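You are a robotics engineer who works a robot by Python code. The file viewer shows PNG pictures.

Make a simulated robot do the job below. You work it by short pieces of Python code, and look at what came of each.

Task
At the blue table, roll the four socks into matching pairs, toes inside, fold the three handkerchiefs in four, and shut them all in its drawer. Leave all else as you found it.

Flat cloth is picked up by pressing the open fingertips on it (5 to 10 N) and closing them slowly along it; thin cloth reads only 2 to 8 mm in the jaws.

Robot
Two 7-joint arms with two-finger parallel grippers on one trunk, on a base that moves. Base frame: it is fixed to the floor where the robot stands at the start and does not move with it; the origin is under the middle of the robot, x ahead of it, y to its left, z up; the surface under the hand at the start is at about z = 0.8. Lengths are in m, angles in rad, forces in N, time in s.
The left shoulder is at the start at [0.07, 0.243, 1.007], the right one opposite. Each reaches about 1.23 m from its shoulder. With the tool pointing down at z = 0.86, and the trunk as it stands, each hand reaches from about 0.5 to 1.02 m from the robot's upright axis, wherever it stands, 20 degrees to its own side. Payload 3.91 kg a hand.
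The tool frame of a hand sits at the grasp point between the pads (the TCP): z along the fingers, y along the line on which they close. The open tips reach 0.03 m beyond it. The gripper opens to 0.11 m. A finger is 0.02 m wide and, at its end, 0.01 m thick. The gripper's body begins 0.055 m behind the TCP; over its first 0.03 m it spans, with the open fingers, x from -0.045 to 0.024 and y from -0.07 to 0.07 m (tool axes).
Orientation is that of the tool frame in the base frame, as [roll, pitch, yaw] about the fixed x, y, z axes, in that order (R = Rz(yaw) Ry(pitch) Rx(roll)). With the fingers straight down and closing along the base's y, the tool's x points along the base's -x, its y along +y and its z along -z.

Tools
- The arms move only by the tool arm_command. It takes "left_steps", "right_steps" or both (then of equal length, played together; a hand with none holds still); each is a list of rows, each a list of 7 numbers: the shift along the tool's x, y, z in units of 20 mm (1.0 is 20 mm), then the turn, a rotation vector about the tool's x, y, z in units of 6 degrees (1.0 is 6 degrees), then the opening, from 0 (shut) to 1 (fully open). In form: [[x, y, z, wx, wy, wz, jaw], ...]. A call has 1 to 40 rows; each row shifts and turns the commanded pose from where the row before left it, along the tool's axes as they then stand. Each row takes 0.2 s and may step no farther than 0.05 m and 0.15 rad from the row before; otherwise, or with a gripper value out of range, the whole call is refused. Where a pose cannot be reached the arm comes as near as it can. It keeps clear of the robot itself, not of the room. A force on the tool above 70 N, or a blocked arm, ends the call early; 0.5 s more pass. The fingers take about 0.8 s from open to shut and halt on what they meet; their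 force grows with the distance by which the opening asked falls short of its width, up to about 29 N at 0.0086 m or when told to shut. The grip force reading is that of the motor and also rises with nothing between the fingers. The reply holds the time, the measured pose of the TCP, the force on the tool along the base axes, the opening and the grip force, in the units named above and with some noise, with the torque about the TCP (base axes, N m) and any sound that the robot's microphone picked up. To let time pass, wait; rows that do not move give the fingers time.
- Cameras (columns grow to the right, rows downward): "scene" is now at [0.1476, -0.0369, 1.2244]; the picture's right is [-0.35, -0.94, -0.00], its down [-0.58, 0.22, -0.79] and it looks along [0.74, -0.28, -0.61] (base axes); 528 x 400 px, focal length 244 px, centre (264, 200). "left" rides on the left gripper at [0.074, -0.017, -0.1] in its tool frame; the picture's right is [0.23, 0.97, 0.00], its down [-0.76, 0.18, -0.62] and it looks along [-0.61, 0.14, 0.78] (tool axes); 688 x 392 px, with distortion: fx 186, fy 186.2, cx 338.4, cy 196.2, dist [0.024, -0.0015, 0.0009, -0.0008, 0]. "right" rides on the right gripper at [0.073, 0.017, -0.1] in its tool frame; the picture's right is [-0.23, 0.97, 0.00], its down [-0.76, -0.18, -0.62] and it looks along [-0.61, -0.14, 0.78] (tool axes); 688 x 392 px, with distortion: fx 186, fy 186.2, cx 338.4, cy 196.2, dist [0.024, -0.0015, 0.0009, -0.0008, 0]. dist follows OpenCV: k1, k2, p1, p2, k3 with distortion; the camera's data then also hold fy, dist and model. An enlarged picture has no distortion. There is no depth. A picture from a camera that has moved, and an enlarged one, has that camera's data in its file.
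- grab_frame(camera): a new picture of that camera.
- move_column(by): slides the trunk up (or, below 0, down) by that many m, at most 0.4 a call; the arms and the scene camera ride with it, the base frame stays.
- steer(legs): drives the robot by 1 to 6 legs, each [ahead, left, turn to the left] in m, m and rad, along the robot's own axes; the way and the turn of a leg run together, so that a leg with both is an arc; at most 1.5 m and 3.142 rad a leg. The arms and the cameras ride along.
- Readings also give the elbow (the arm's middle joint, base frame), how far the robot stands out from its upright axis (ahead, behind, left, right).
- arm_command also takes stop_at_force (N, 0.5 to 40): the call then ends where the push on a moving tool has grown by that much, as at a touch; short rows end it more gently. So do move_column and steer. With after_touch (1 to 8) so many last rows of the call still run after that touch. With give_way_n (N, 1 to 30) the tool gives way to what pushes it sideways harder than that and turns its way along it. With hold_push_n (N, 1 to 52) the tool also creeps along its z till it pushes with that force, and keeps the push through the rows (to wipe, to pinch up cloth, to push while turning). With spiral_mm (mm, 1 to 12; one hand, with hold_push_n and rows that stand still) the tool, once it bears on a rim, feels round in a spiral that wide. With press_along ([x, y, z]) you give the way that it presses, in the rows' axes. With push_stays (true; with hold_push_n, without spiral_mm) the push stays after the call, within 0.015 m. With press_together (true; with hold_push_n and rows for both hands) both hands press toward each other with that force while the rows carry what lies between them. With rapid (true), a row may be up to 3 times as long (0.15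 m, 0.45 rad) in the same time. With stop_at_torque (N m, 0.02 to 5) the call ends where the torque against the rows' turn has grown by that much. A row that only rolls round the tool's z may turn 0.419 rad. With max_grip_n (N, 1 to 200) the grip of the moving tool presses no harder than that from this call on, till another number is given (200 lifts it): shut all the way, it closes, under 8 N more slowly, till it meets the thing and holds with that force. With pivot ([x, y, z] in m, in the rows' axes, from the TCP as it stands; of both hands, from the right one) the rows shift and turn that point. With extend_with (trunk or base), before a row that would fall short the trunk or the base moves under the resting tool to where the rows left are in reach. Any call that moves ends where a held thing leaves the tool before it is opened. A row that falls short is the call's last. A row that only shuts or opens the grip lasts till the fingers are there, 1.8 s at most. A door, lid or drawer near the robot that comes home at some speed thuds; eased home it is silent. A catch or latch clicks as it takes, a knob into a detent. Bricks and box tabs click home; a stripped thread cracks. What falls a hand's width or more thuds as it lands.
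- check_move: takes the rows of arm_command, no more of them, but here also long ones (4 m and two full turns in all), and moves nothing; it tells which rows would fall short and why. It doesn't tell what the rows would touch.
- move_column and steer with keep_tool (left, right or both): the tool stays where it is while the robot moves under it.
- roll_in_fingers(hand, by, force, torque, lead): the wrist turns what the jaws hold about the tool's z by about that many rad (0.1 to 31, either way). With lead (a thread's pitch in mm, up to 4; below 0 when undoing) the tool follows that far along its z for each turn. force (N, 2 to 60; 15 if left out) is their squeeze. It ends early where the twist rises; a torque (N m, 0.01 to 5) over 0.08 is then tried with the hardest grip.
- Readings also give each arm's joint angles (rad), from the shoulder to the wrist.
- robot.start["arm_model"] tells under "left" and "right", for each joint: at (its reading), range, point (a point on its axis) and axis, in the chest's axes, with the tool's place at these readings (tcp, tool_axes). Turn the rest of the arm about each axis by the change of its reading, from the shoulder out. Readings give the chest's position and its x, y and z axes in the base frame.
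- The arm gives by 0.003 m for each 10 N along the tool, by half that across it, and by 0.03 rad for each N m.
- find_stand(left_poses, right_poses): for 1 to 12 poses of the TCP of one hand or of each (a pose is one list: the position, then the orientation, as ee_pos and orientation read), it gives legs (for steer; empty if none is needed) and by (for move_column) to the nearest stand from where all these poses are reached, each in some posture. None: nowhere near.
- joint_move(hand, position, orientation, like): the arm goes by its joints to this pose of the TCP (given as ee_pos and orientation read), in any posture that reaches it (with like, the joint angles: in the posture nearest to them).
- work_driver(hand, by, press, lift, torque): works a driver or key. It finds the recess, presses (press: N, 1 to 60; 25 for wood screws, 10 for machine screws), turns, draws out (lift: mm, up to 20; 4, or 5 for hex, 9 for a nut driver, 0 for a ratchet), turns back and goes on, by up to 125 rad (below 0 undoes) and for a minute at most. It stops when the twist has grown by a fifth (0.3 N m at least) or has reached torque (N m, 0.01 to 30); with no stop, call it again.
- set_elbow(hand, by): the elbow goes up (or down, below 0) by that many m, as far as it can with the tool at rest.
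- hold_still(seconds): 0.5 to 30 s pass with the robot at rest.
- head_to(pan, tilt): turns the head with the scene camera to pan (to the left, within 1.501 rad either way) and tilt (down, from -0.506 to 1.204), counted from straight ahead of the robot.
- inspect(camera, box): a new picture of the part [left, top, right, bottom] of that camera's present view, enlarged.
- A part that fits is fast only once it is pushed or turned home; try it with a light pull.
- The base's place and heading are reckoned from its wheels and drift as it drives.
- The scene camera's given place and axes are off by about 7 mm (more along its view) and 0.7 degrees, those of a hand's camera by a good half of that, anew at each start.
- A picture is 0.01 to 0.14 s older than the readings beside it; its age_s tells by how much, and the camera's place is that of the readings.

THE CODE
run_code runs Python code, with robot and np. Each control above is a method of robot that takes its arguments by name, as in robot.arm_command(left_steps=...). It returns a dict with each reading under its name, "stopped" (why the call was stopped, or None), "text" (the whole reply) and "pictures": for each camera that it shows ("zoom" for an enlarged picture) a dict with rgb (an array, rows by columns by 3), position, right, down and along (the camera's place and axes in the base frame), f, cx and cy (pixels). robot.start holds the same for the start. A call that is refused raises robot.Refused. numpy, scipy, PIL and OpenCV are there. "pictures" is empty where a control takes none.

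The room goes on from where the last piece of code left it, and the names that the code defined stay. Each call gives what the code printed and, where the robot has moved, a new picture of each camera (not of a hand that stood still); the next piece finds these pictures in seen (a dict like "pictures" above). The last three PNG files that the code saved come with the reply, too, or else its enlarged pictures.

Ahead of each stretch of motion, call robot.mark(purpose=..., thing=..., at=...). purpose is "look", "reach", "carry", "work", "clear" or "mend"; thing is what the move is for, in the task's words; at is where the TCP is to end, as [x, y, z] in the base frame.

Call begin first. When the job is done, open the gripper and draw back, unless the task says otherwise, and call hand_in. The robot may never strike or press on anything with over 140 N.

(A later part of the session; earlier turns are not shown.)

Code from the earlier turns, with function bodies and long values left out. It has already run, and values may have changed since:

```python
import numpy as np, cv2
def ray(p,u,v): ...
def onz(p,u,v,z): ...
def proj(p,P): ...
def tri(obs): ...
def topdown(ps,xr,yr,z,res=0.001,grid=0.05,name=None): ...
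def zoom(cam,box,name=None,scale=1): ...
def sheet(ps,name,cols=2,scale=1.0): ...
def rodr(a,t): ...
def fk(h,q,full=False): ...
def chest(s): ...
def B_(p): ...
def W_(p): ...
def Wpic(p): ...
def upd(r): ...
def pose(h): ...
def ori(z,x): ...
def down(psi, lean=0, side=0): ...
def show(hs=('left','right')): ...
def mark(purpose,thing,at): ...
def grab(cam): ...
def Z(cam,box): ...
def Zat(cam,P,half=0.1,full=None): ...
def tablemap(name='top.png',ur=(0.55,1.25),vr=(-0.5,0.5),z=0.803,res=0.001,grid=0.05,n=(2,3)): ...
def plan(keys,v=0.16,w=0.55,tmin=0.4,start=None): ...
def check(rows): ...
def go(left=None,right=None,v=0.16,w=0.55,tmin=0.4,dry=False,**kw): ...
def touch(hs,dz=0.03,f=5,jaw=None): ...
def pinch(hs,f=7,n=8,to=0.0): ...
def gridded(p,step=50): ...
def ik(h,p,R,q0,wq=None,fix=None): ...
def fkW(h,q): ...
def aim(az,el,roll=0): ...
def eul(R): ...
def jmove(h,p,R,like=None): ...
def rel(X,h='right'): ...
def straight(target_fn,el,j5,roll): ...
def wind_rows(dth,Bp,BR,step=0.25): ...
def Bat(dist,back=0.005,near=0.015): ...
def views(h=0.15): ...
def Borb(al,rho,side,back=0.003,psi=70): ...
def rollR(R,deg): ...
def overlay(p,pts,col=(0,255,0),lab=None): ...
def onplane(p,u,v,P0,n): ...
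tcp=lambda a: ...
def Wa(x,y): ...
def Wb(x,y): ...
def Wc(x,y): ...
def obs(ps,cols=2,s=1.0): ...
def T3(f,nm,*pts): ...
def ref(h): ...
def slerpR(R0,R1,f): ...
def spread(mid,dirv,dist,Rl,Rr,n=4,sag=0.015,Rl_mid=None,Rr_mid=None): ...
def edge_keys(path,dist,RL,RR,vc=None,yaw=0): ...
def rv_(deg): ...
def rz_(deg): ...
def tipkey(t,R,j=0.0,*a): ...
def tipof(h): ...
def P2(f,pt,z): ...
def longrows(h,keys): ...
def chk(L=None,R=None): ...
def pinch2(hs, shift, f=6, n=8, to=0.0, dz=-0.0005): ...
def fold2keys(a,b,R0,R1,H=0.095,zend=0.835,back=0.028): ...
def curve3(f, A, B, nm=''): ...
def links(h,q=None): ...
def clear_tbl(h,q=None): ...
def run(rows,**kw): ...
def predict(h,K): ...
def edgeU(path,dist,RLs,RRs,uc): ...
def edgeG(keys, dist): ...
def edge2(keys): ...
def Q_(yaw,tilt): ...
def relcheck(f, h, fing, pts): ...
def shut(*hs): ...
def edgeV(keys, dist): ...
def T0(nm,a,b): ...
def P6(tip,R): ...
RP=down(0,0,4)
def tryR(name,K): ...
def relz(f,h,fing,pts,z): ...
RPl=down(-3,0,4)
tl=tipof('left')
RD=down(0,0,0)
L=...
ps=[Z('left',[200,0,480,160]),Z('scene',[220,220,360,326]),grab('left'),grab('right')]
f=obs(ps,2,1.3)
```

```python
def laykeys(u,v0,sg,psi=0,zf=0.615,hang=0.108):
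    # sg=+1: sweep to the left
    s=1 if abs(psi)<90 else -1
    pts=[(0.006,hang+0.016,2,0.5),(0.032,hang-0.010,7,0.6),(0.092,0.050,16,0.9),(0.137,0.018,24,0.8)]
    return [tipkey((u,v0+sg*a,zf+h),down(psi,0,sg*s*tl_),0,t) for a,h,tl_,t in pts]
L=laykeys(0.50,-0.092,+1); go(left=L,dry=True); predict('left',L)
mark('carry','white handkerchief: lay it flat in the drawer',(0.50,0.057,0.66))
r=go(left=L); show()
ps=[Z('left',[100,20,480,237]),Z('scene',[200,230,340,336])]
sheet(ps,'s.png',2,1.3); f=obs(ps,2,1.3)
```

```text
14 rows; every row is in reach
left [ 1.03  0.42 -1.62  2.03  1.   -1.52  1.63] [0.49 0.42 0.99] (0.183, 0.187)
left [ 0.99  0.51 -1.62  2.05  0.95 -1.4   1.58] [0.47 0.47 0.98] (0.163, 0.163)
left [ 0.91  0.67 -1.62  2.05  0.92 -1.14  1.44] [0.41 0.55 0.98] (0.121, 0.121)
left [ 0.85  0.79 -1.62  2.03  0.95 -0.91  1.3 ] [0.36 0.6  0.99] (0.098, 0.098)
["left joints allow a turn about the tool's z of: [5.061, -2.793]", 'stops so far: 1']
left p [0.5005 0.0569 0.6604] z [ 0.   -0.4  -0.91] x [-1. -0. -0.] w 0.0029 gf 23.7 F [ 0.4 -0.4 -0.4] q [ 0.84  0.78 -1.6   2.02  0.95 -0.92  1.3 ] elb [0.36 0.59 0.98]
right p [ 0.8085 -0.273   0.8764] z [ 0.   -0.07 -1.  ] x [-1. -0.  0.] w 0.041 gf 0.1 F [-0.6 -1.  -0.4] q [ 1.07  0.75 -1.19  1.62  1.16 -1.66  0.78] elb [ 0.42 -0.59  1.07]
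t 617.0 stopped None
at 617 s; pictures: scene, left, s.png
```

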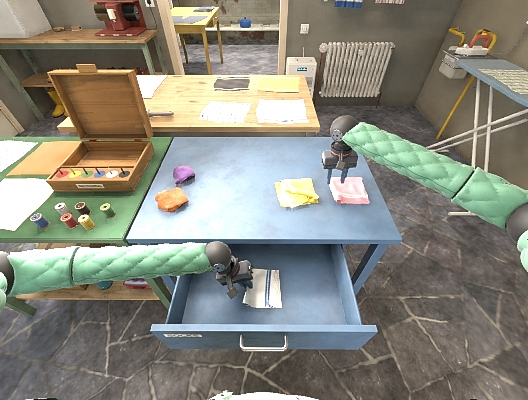

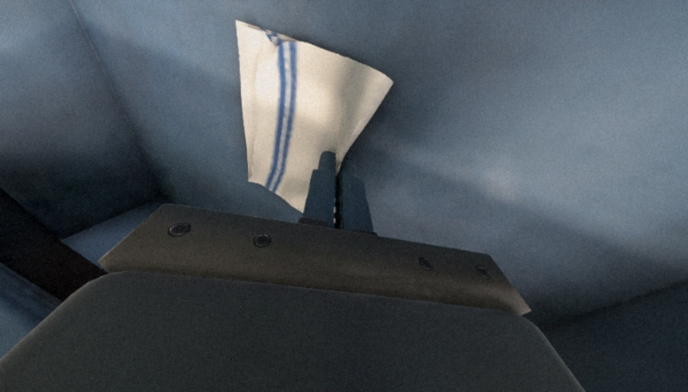

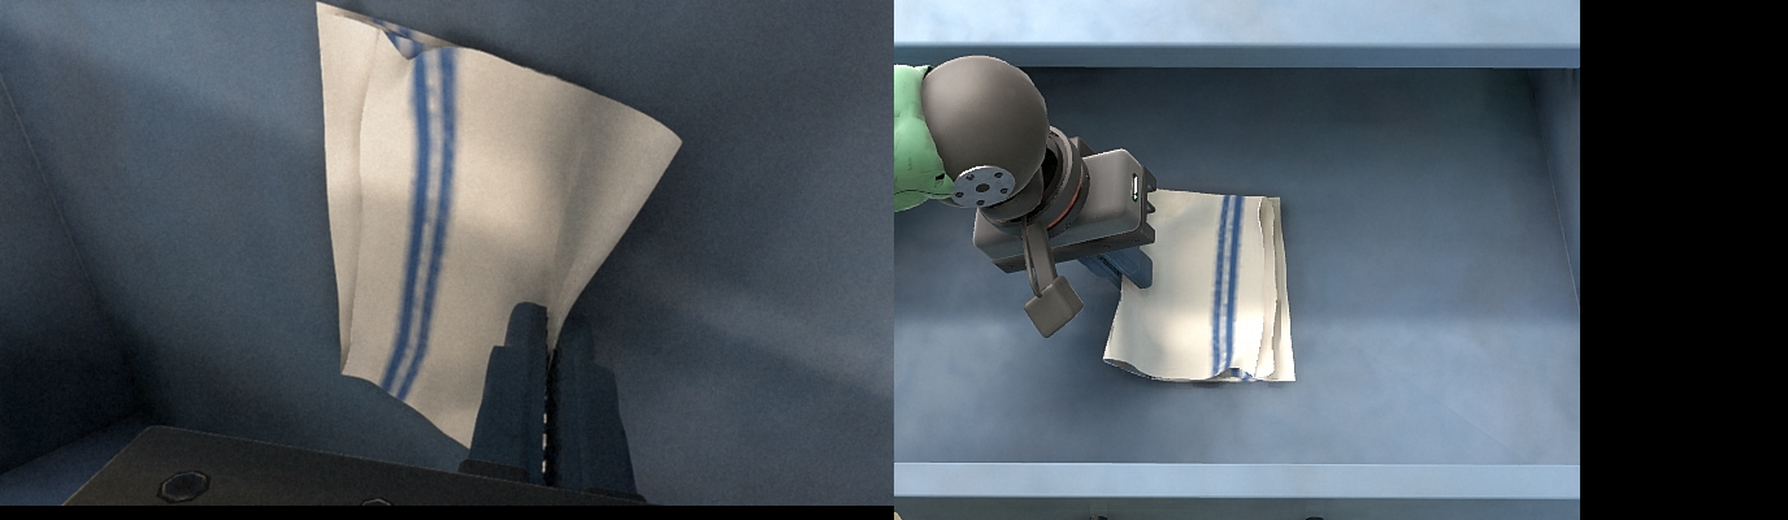

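```python
Rl=pose('left')[1]; tl=tipof('left'); RPr=down(1,0,4); tr=tipof('right')
L=[tipkey(tl+[0,0.005,0.002],Rl,0.028,0.6),tipkey(tl+[-0.003,0.035,0.06],Rl,0.032,0.7),tipkey((0.49,0.14,0.85),down(12,0,8),0.06,1.2),tipkey((0.725,0.30,0.895),down(38,5,0),0.09,1.6)]
Rk=[tipkey(tr,RP,0.042,0.6),tipkey(tr,RP,0.042,0.7),tipkey(tr,RP,0.042,1.2),tipkey((0.811,-0.282,0.816),RPr,0.042,1.6)]
go(left=L,right=Rk,dry=True,v=0.2); predict('left',L)
mark('clear','white handkerchief; on to the orange roll',(0.722,0.298,0.925))
r=go(left=L,right=Rk,v=0.2); show()
ps=[Zat('left',[0.755,0.33,0.82],0.09),Z('scene',[200,230,340,336]),Z('scene',[135,155,223,222]),grab('left')]
sheet(ps,'s.png',2,1.3); f=obs(ps,2,1.3)
```

```text
21 rows; every row is in reach
left [ 0.84  0.8  -1.6   2.03  0.95 -0.92  1.29] [0.36 0.6  0.98] (0.098, 0.098)
left [ 0.89  0.89 -1.58  2.13  1.02 -0.97  1.28] [0.35 0.64 1.02] (0.136, 0.136)
left [ 1.1   0.95 -1.51  2.36  1.14 -1.4   1.62] [0.37 0.66 1.1 ] (0.293, 0.293)
left [ 1.24  0.98 -1.42  1.91  1.26 -1.52  1.6 ] [0.38 0.67 1.15] (0.321, 0.321)
["left joints allow a turn about the tool's z of: [4.538, -1.396]", "right joints allow a turn about the tool's z of: [2.618, -3.84]", 'stops so far: 1']
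left p [0.7234 0.2988 0.9242] z [ 0.07  0.05 -1.  ] x [-0.79 -0.61 -0.09] w 0.0898 gf 0.1 F [ 0.3 -0.5 -0.1] q [ 1.25  0.98 -1.42  1.91  1.26 -1.51  1.59] elb [0.37 0.67 1.16]
right p [ 0.8108 -0.2809  0.8461] z [-0.   -0.07 -1.  ] x [-1.   -0.02  0.  ] w 0.041 gf 0.0 F [-0.6 -0.3 -0.4] q [ 1.04  0.74 -1.2   1.59  1.13 -1.62  0.75] elb [ 0.42 -0.59  1.06]
t 622.2 stopped None
at 622 s; pictures: scene, right, left, s.png
```

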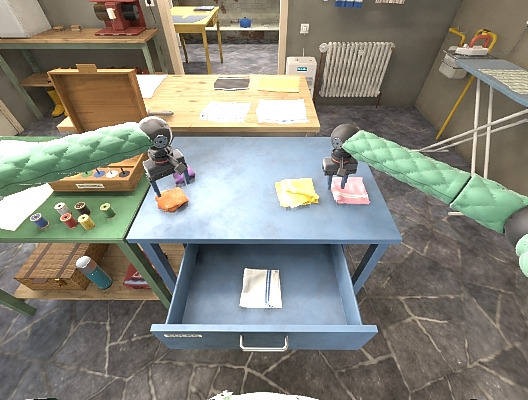

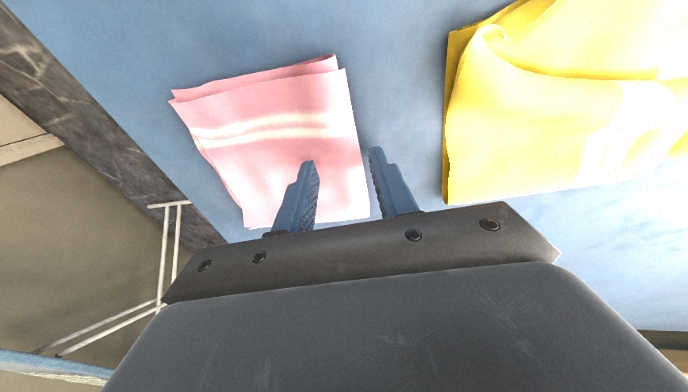

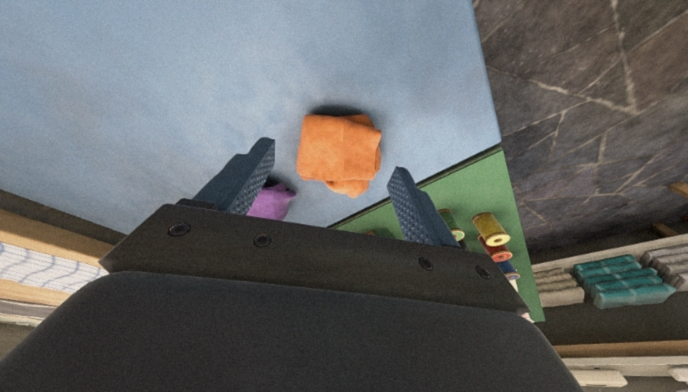

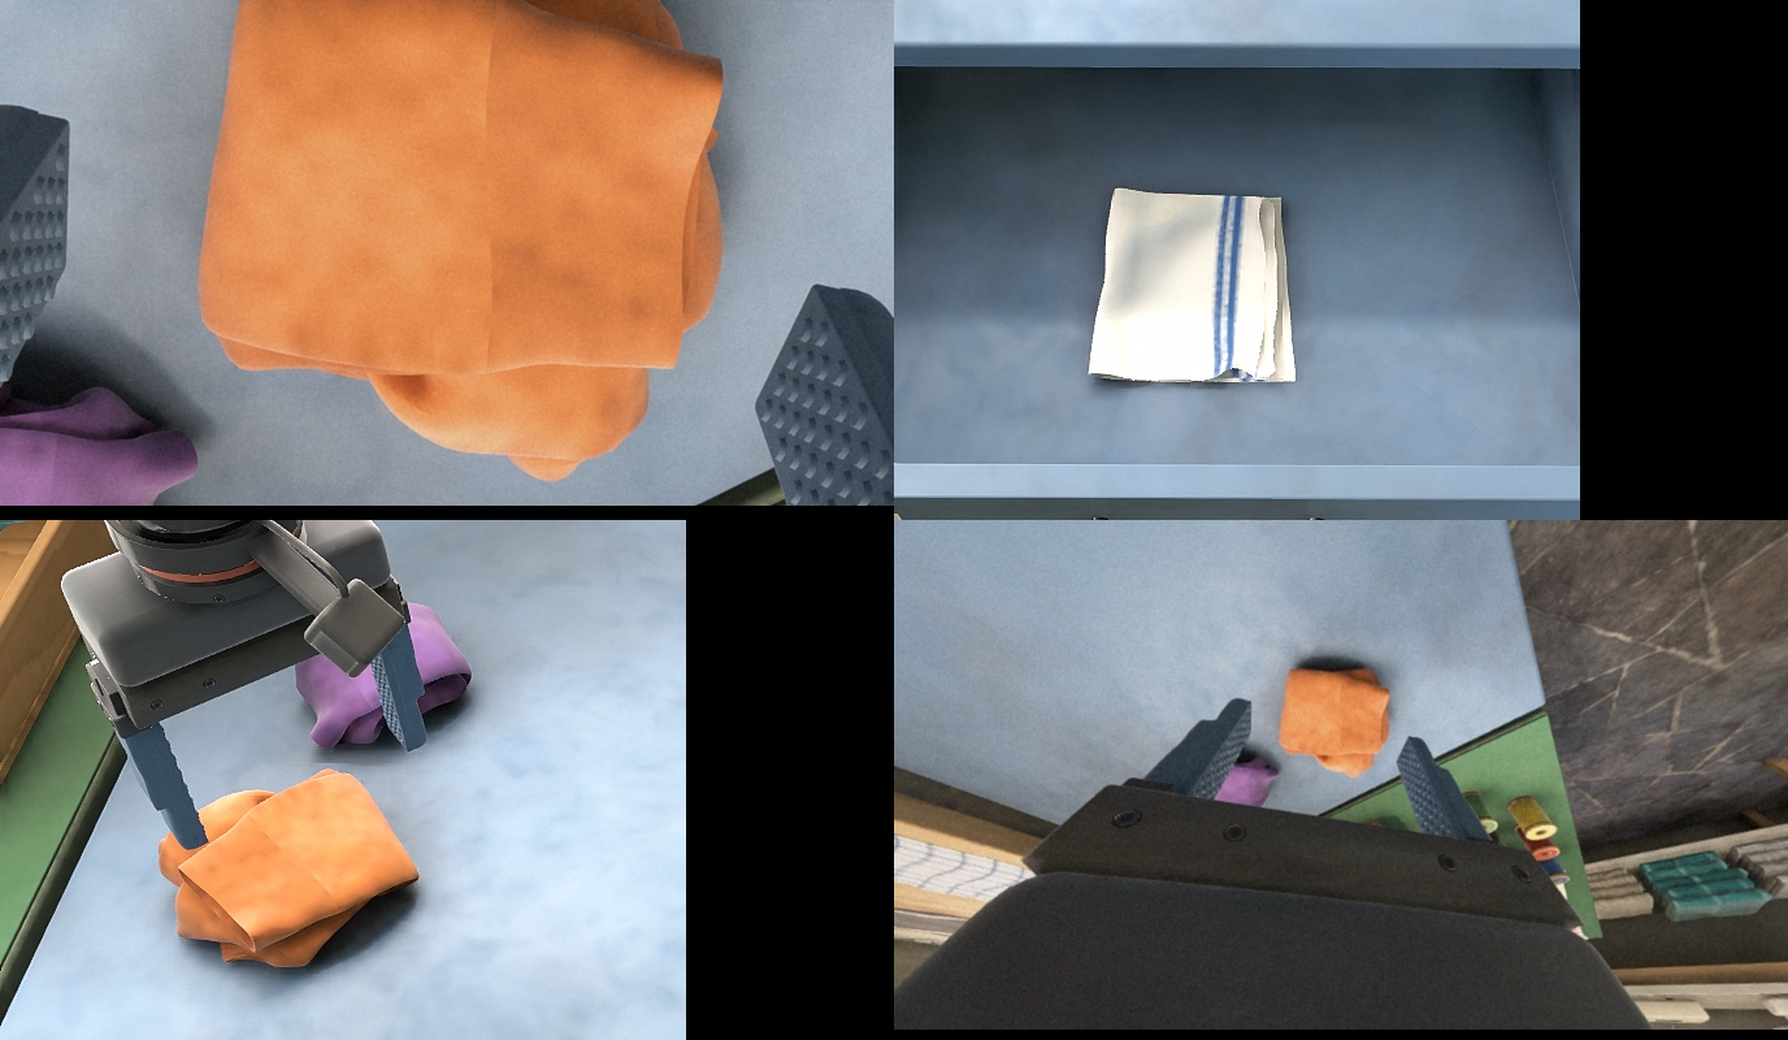

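```python
show()
import inspect as _i
ps=[grab('scene'),grab('right'),grab('left')]
sheet(ps,'s.png',2,1.3); f=obs(ps,2,1.3)
```

```text
left p [0.7234 0.2988 0.9242] z [ 0.07  0.05 -1.  ] x [-0.79 -0.61 -0.09] w 0.0898 gf 0.1 F [ 0.3 -0.5 -0.1] q [ 1.25  0.98 -1.42  1.91  1.26 -1.51  1.59] elb [0.37 0.67 1.16]
right p [ 0.8108 -0.2809  0.8461] z [-0.   -0.07 -1.  ] x [-1.   -0.02  0.  ] w 0.041 gf 0.0 F [-0.6 -0.3 -0.4] q [ 1.04  0.74 -1.2   1.59  1.13 -1.62  0.75] elb [ 0.42 -0.59  1.06]
t 622.2 stopped None
at 622 s; pictures: s.png
```

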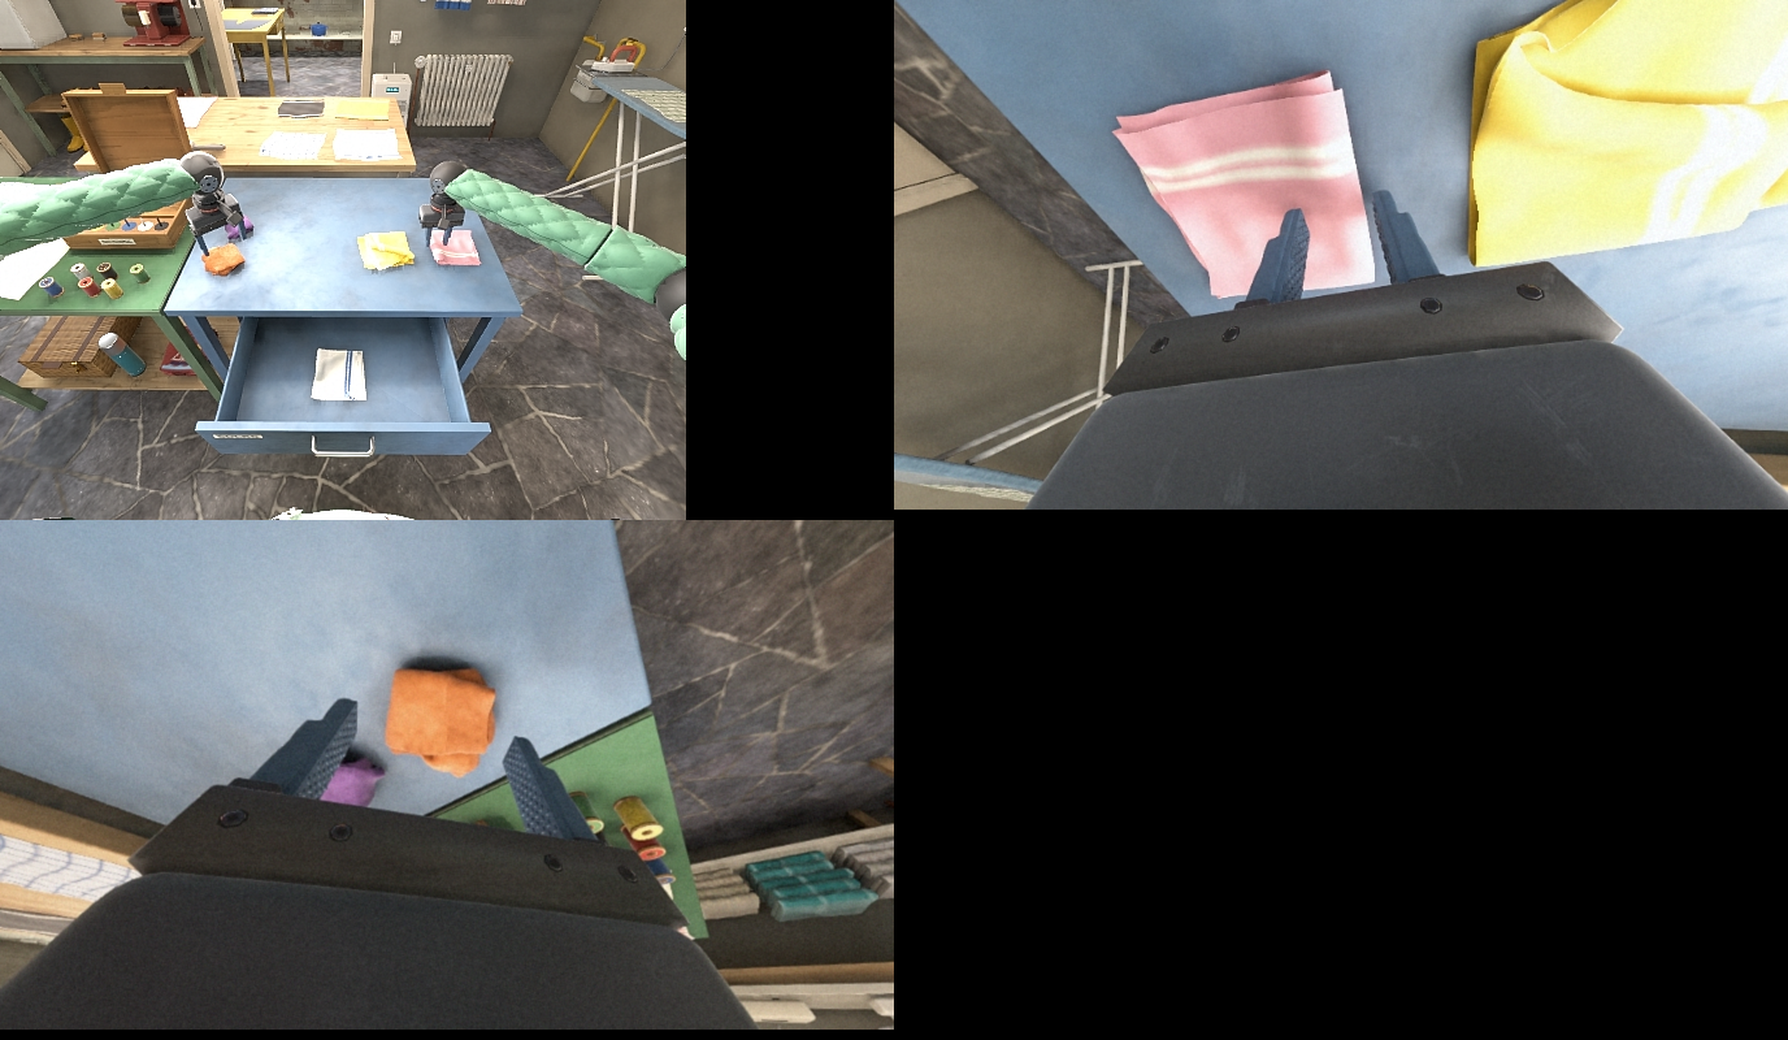

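```python
mark('reach','pink handkerchief',(0.811,-0.283,0.832))
touch(['right'],0.02,3); show()
pinch2(['right'],{'right':(0,-0.013,0)},f=6.5,n=7,dz=-0.001); show()
print(tipof('right'))
ps=[grab('right'),Z('scene',[225,145,385,266])]
sheet(ps,'s.png',2,1.3); f=obs(ps,2,1.3)
```

```text
["right joints allow a turn about the tool's z of: [2.618, -3.84]", 'stops so far: 1', "stopped in row 5 (right hand): the force on the tool changed by as much as was asked; the commanded pose now lies on the row's line, as far along as the tool got"]
left p [0.7233 0.2985 0.9242] z [ 0.07  0.05 -1.  ] x [-0.79 -0.61 -0.09] w 0.0898 gf 0.1 F [ 0.3 -0.4 -0.2] q [ 1.25  0.98 -1.42  1.91  1.26 -1.51  1.59] elb [0.37 0.67 1.15]
right p [ 0.8105 -0.2812  0.8319] z [-0.   -0.07 -1.  ] x [-1.   -0.02  0.  ] w 0.0406 gf 0.1 F [-1.3 -2.5  2.1] q [ 1.03  0.74 -1.2   1.58  1.12 -1.6   0.74] elb [ 0.42 -0.59  1.05]
t 623.8 stopped stopped in row 5 (right hand): the force on the tool changed by as much as was asked; the commanded pose now lies on the row's line, as far along as the tool got
["right joints allow a turn about the tool's z of: [2.618, -3.665]", 'stops so far: 1']
left p [0.7231 0.2989 0.9242] z [ 0.07  0.05 -1.  ] x [-0.79 -0.61 -0.09] w 0.0898 gf 0.1 F [ 0.2 -0.3 -0.1] q [ 1.25  0.98 -1.42  1.91  1.26 -1.51  1.59] elb [0.37 0.67 1.15]
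right p [ 0.8116 -0.2932  0.8317] z [ 0.01 -0.07 -1.  ] x [-1.   -0.02 -0.  ] w 0.0096 gf 28.3 F [-1.   0.7  6.2] q [ 1.02  0.76 -1.2   1.58  1.12 -1.59  0.72] elb [ 0.41 -0.59  1.05]
t 626.1 stopped None
[ 0.81179526 -0.29518838  0.80176687]
at 626 s; pictures: scene, right, s.png
```

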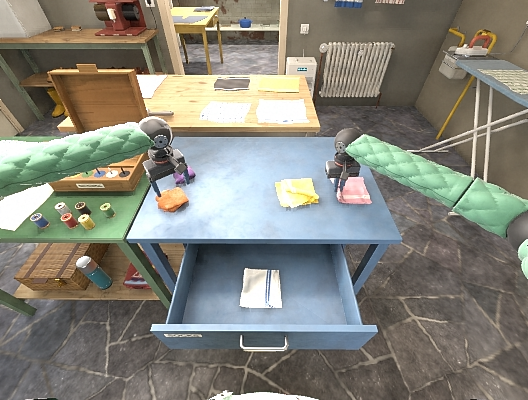

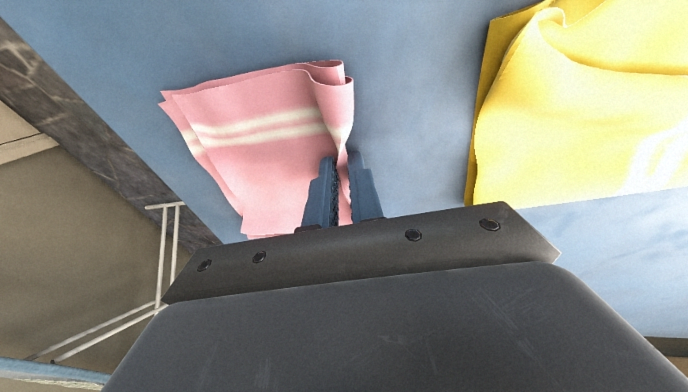

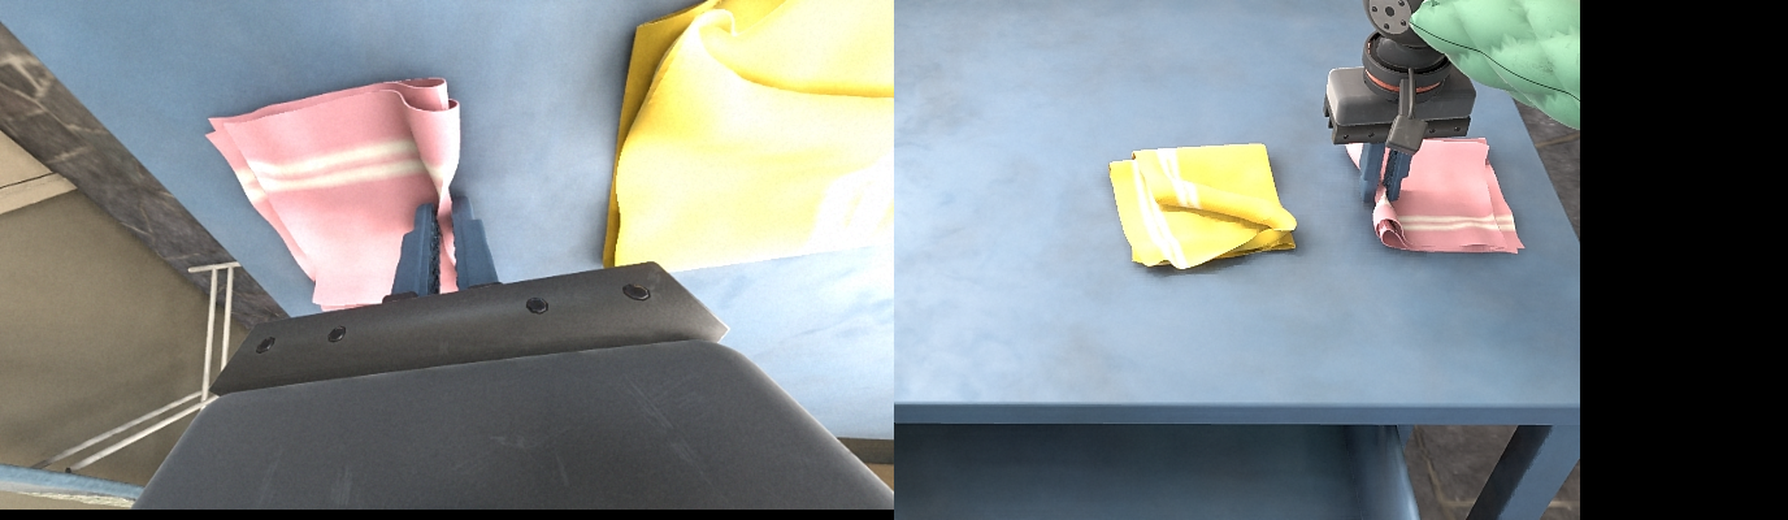

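```python
v0=-0.245
K1=[tipkey((0.812,-0.296,0.808),down(1,0,4),0,0.4),
    tipkey((0.812,-0.325,0.88),down(1,0,2),0,0.8),
    tipkey((0.79,-0.33,0.95),down(0,0,0),0,0.7),
    tipkey((0.56,-0.265,0.95),down(0,0,0),0,1.4),
    tipkey((0.50,v0,0.88),down(0,0,0),0,0.8),
    tipkey((0.50,v0,0.80),down(0,0,0),0,0.7)]
K2=[tipkey((0.50,v0,0.765),down(0,0,0),0,0.4)]+laykeys(0.50,v0,+1)
predict('right',K1+K2)
print(go(right=K1,dry=True))
```

```text
right [ 1.03  0.75 -1.19  1.58  1.13 -1.6   0.73] [ 0.41 -0.59  1.06] (0.235, 0.235)
right [ 1.08  0.82 -1.14  1.62  1.21 -1.65  0.7 ] [ 0.4  -0.61  1.09] (0.286, 0.295)
right [ 1.12  0.87 -1.09  1.71  1.3  -1.72  0.74] [ 0.39 -0.63  1.11] (0.328, 0.338)
right [ 1.    1.05 -1.1   2.27  1.33 -1.71  1.13] [ 0.31 -0.69  1.11] (0.365, 0.371)
right [ 0.88  1.06 -1.17  2.36  1.19 -1.64  1.21] [ 0.29 -0.7   1.08] (0.318, 0.318)
right [ 0.8   1.04 -1.24  2.29  1.05 -1.54  1.18] [ 0.28 -0.69  1.05] (0.242, 0.242)
right [ 0.76  1.03 -1.26  2.25  1.   -1.5   1.17] [ 0.27 -0.69  1.04] (0.21, 0.21)
right [ 0.75  0.99 -1.29  2.22  0.95 -1.52  1.18] [ 0.28 -0.68  1.03] (0.187, 0.187)
right [ 0.75  0.89 -1.35  2.18  0.87 -1.61  1.24] [ 0.31 -0.64  1.  ] (0.163, 0.163)
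right [ 0.75  0.7  -1.44  2.06  0.76 -1.77  1.33] [ 0.35 -0.56  0.94] (0.121, 0.121)
right [ 0.76  0.55 -1.51  1.94  0.71 -1.89  1.38] [ 0.38 -0.5   0.91] (0.098, 0.098)
24 rows; every row is in reach
{'stopped': None, 'text': 'every row is in reach', 'every row is in reach': '', 'pictures': {}}
at 626 s; pictures: scene
```

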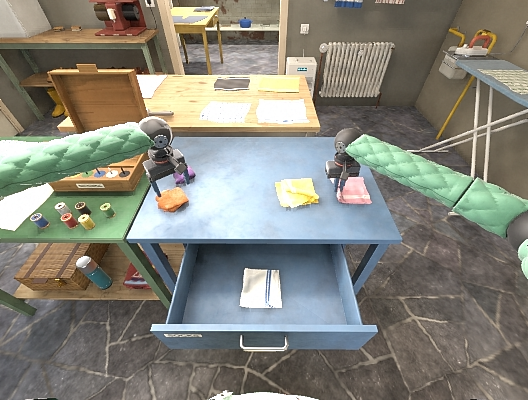

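```python
mark('carry','pink handkerchief',(0.50,v0+0.137,0.66))
go(right=K1); show()
ps=[grab('right'),Z('scene',[230,170,400,330])]
sheet(ps,'s.png',2,1.3); f=obs(ps,2,1.3)
```

```text
["right joints allow a turn about the tool's z of: [1.92, -4.363]", 'stops so far: 1']
left p [0.7231 0.2982 0.9245] z [ 0.07  0.05 -1.  ] x [-0.79 -0.61 -0.09] w 0.0898 gf 0.2 F [ 0.2 -0.3  0.2] q [ 1.25  0.98 -1.42  1.91  1.26 -1.51  1.59] elb [0.37 0.66 1.15]
right p [ 0.4994 -0.245   0.8283] z [-0.01 -0.   -1.  ] x [-1.    0.    0.01] w 0.003 gf 9.6 F [-0.5 -0.6 -0.3] q [ 0.78  1.03 -1.22  2.29  1.05 -1.56  1.18] elb [ 0.27 -0.69  1.05]
t 631.3 stopped None
at 632 s; pictures: scene, right, s.png
```

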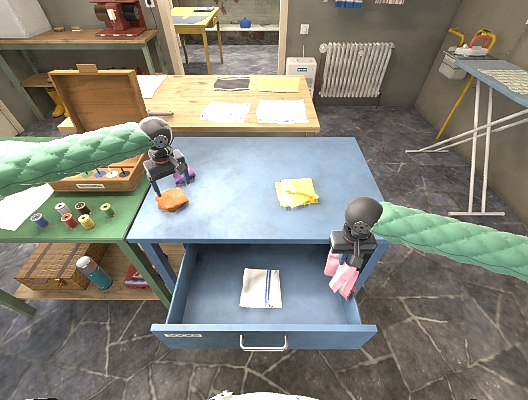

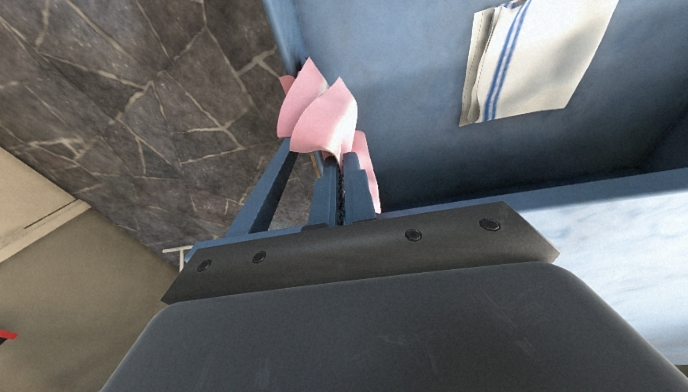

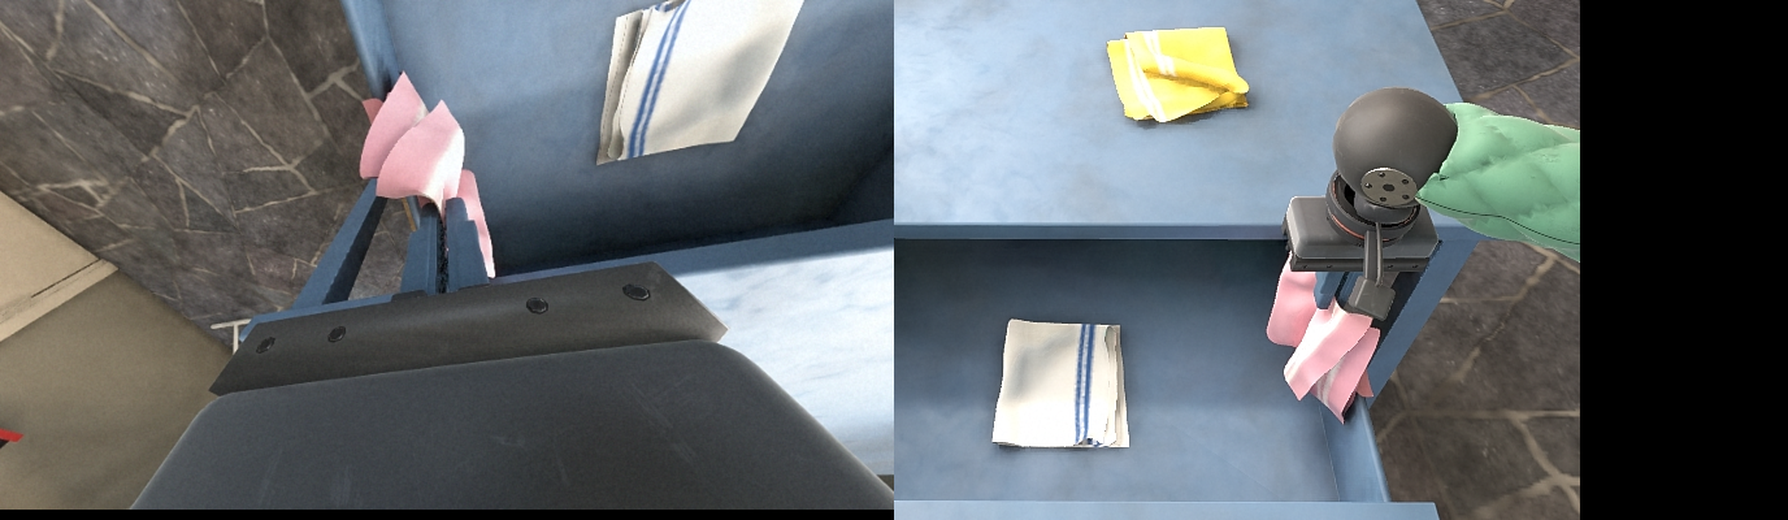

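```python
ps=[Z('right',[250,40,410,230]),Z('scene',[305,235,385,315]),grab('left')]
sheet(ps,'s.png',2,1.3); f=obs(ps,2,1.3)
```

```text
at 632 s; pictures: s.png
```

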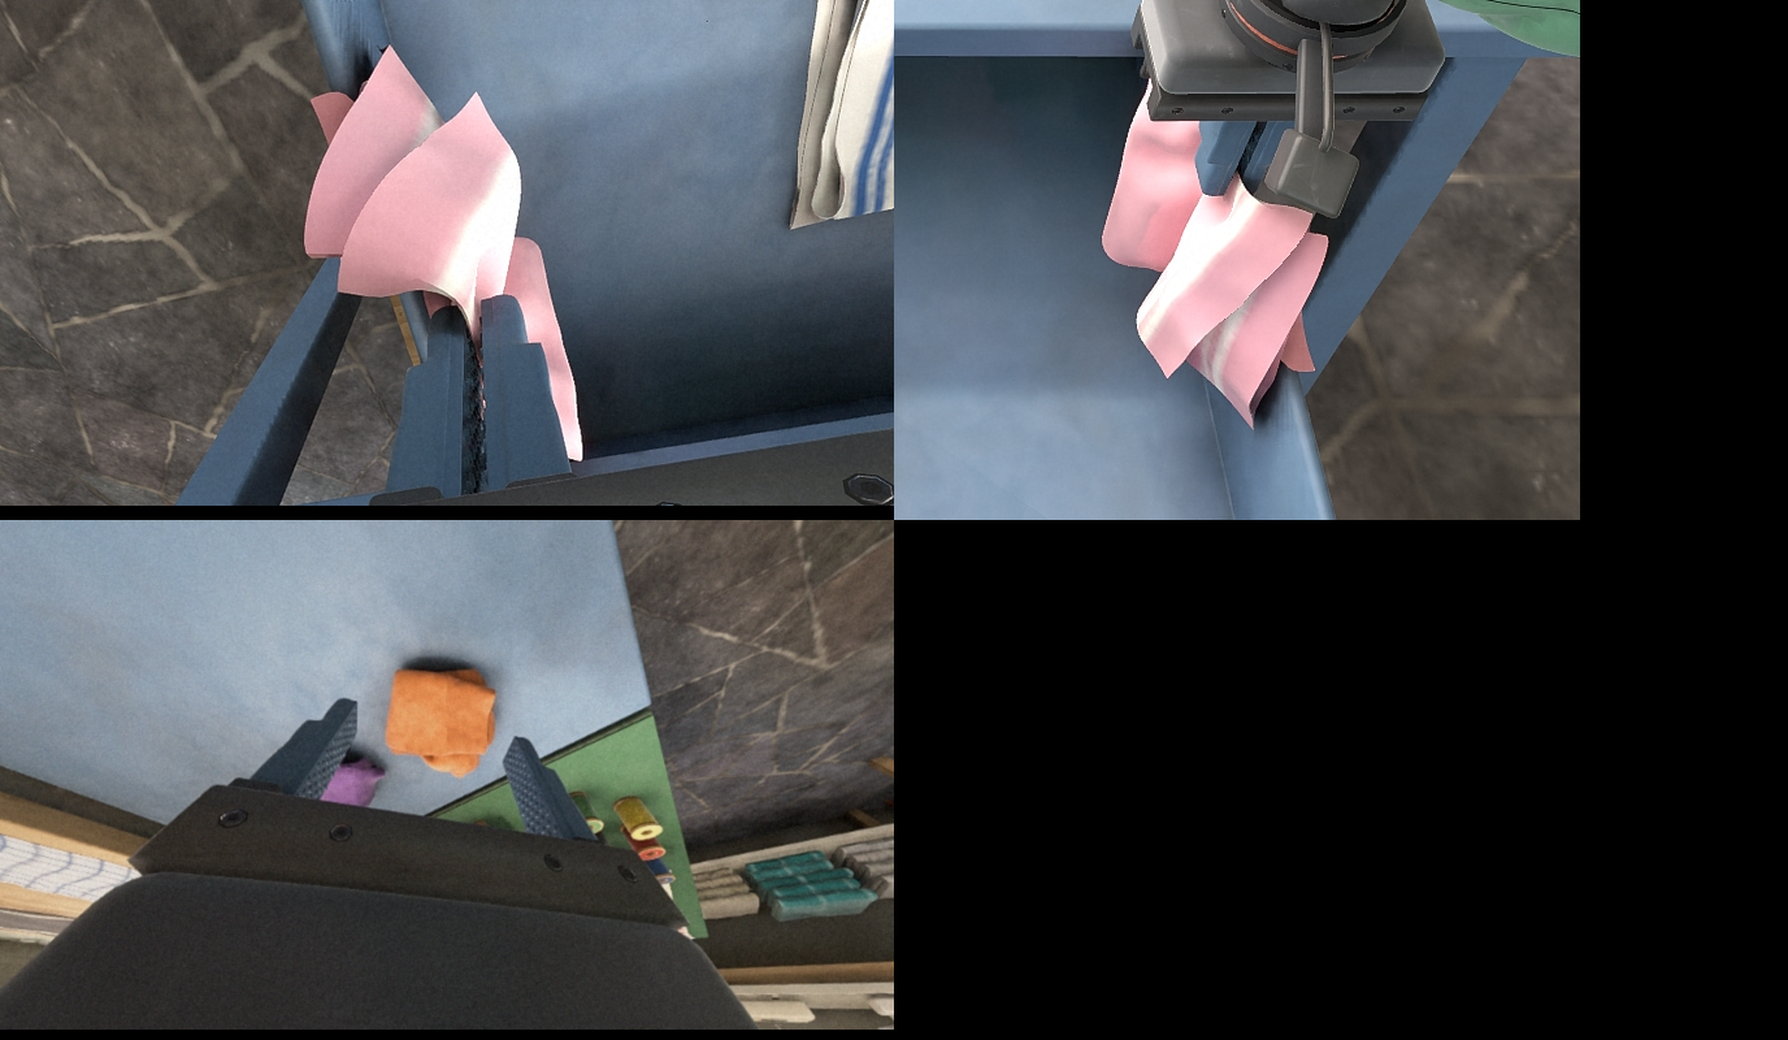

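```python
T3(f,'cornerA',(476,93),(1168,378))
T3(f,'cornerB',(389,46),(1253,429))
T3(f,'cornerC',(312,97),(1315,370))
T3(f,'spine2 near',(307,256),(1328,237))
T3(f,'far low',(528,238),(1108,258))
print(tipof('right'))
```

```text
cornerA [ 0.4497 -0.2292  0.6952] [1.1 1.1]
cornerB [ 0.4256 -0.2607  0.6977] [2.6 2.6]
cornerC [ 0.4331 -0.2808  0.7447] [1.3 1.3]
spine2 near [ 0.4565 -0.2702  0.8264] [1.3 1.3]
far low [ 0.521  -0.2172  0.6738] [3.2 3.2]
[ 0.49915297 -0.24508008  0.79830093]
at 632 s; pictures: none, as the robot has not moved
```

```python
go(right=[tipkey((0.50,-0.215,0.795),down(0,0,0),0,0.5),tipkey((0.50,-0.222,0.765),down(0,0,0),0,0.5)]); show()
ps=[Z('right',[230,20,430,240]),Z('scene',[290,235,380,325])]
sheet(ps,'s.png',2,1.3); f=obs(ps,2,1.3)
```

```text
["right joints allow a turn about the tool's z of: [2.269, -4.363]", 'stops so far: 1']
left p [0.7232 0.2987 0.9244] z [ 0.07  0.05 -1.  ] x [-0.79 -0.61 -0.09] w 0.0898 gf 0.1 F [ 0.  -0.3  0. ] q [ 1.25  0.98 -1.42  1.91  1.26 -1.51  1.59] elb [0.37 0.66 1.15]
right p [ 0.5002 -0.2219  0.7952] z [-0.  0. -1.] x [-1.   -0.01  0.  ] w 0.003 gf 9.1 F [-0.8 -0.7 -0.6] q [ 0.75  0.98 -1.24  2.25  0.99 -1.54  1.19] elb [ 0.28 -0.67  1.02]
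t 633.8 stopped None
at 634 s; pictures: scene, right, s.png
```

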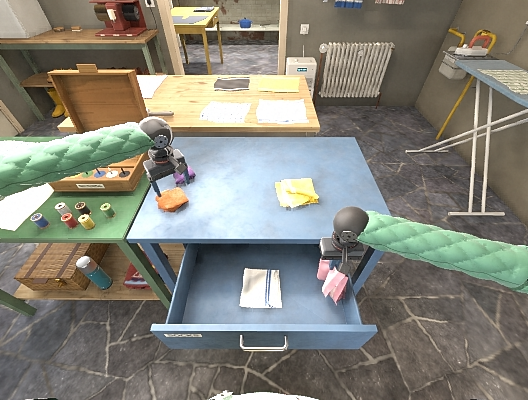

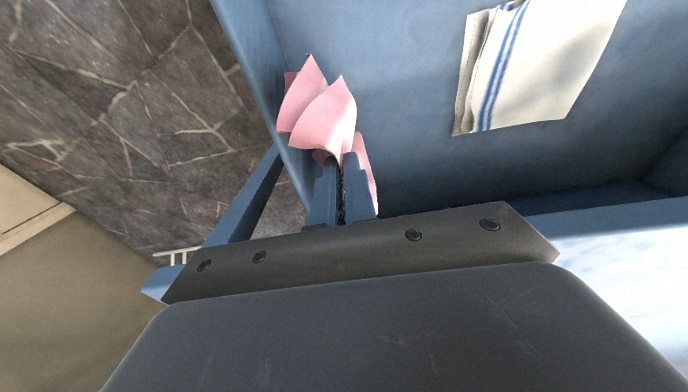

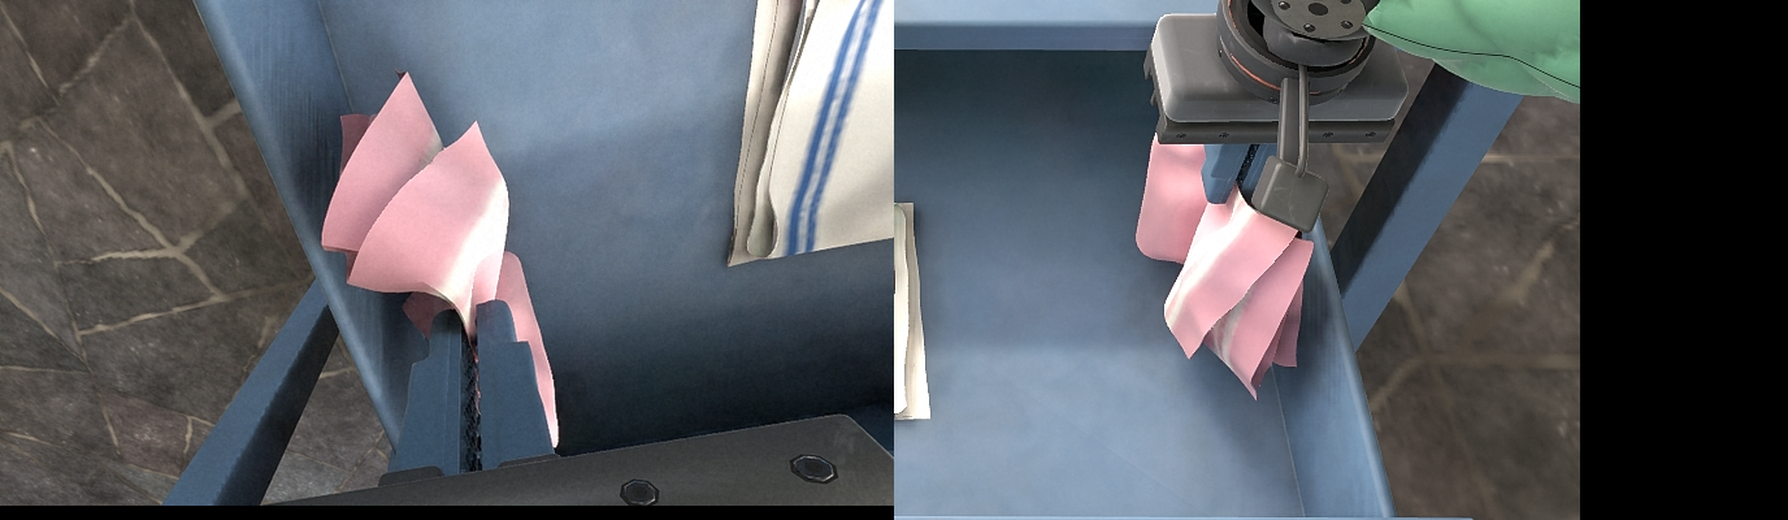

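```python
v0=-0.232
K=laykeys(0.50,v0,+1,hang=0.113)
go(right=K); show()
ps=[Z('right',[150,0,550,240]),Z('scene',[230,230,370,336])]
sheet(ps,'s.png',2,1.3); f=obs(ps,2,1.3)
```

```text
["right joints allow a turn about the tool's z of: [1.745, -4.712]", 'stops so far: 1']
left p [0.7232 0.299  0.9241] z [ 0.07  0.05 -1.  ] x [-0.79 -0.61 -0.09] w 0.0898 gf 0.0 F [-0.1 -0.3  0. ] q [ 1.25  0.98 -1.42  1.91  1.26 -1.51  1.59] elb [0.37 0.67 1.15]
right p [ 0.5009 -0.0825  0.6598] z [ 0.   -0.41 -0.91] x [-1.    0.01 -0.  ] w 0.003 gf 9.2 F [-0.8 -0.9 -0.5] q [ 0.78  0.53 -1.53  1.93  0.72 -1.89  1.41] elb [ 0.39 -0.49  0.91]
t 637.9 stopped None
at 638 s; pictures: scene, right, s.png
```

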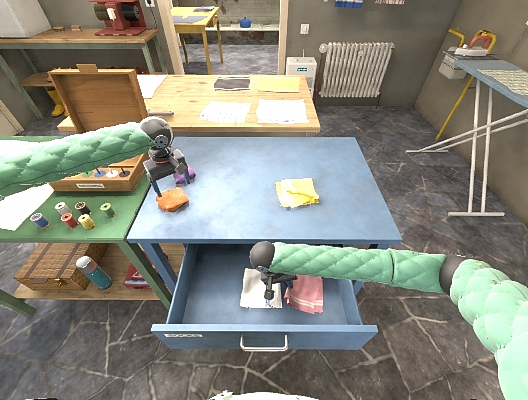

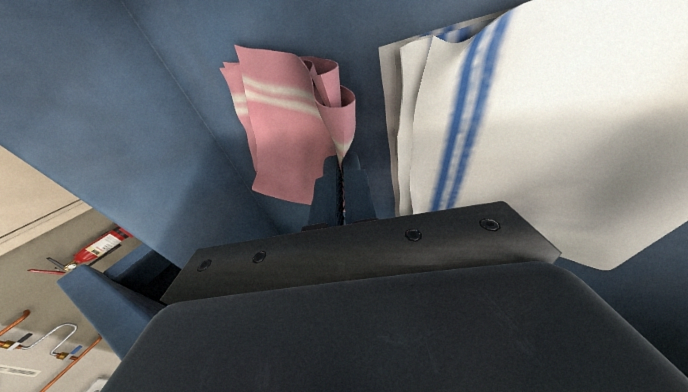

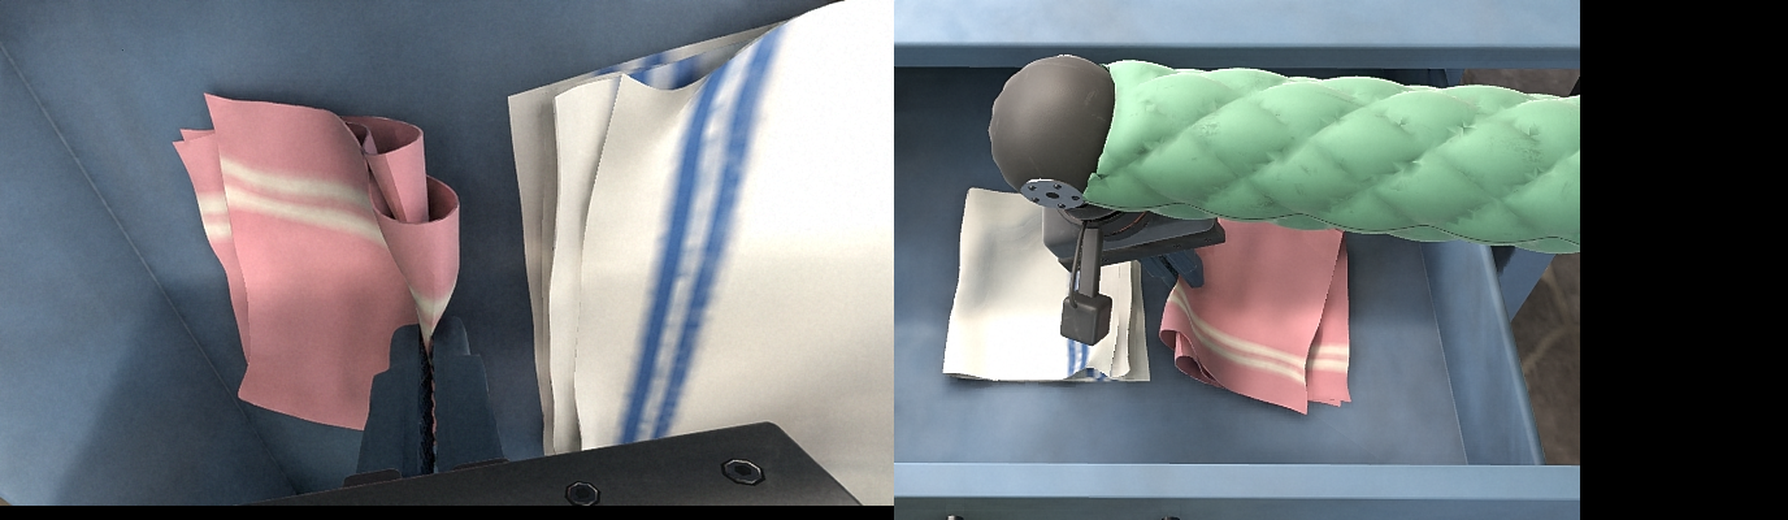

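```python
p,R=pose('right'); t=tipof('right')
mark('clear','pink handkerchief',(0.52,-0.11,0.90))
K=[tipkey(t+[0,0.002,-0.002],R,0.028,0.6),tipkey(t+[0,0.004,0]-0.045*R[:,2],R,0.030,0.6),
   tipkey((0.505,-0.085,0.78),down(8,0,10),0.04,0.8),tipkey((0.55,-0.10,0.87),down(30,0,0),0.05,0.9)]
predict('right',K)
go(right=K); show()
ps=[grab('right'),Z('scene',[230,230,370,336])]
sheet(ps,'s.png',2,1.3); f=obs(ps,2,1.3)
```

```text
right [ 0.78  0.53 -1.53  1.92  0.72 -1.88  1.41] [ 0.39 -0.48  0.91] (0.096, 0.096)
right [ 0.8   0.5  -1.5   1.97  0.77 -1.96  1.44] [ 0.41 -0.47  0.92] (0.119, 0.119)
right [ 0.86  0.63 -1.37  2.18  0.91 -1.85  1.29] [ 0.4  -0.53  0.97] (0.211, 0.221)
right [ 0.96  0.72 -1.24  2.21  1.14 -1.74  0.84] [ 0.41 -0.57  1.02] (0.253, 0.28)
["right joints allow a turn about the tool's z of: [2.269, -4.014]", 'stops so far: 1']
left p [0.7231 0.2992 0.9242] z [ 0.07  0.05 -1.  ] x [-0.79 -0.61 -0.09] w 0.0898 gf 0.1 F [ 0.3 -0.2 -0.1] q [ 1.25  0.98 -1.42  1.91  1.26 -1.51  1.59] elb [0.37 0.67 1.15]
right p [ 0.551  -0.1005  0.9009] z [-0.01  0.   -1.  ] x [-0.87 -0.5   0.  ] w 0.0483 gf 0.1 F [-0.6 -0.7 -0.3] q [ 1.2   0.76 -1.51  2.2   1.24 -1.57  0.91] elb [ 0.44 -0.59  1.11]
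t 641.5 stopped None
at 641 s; pictures: scene, right, s.png
```

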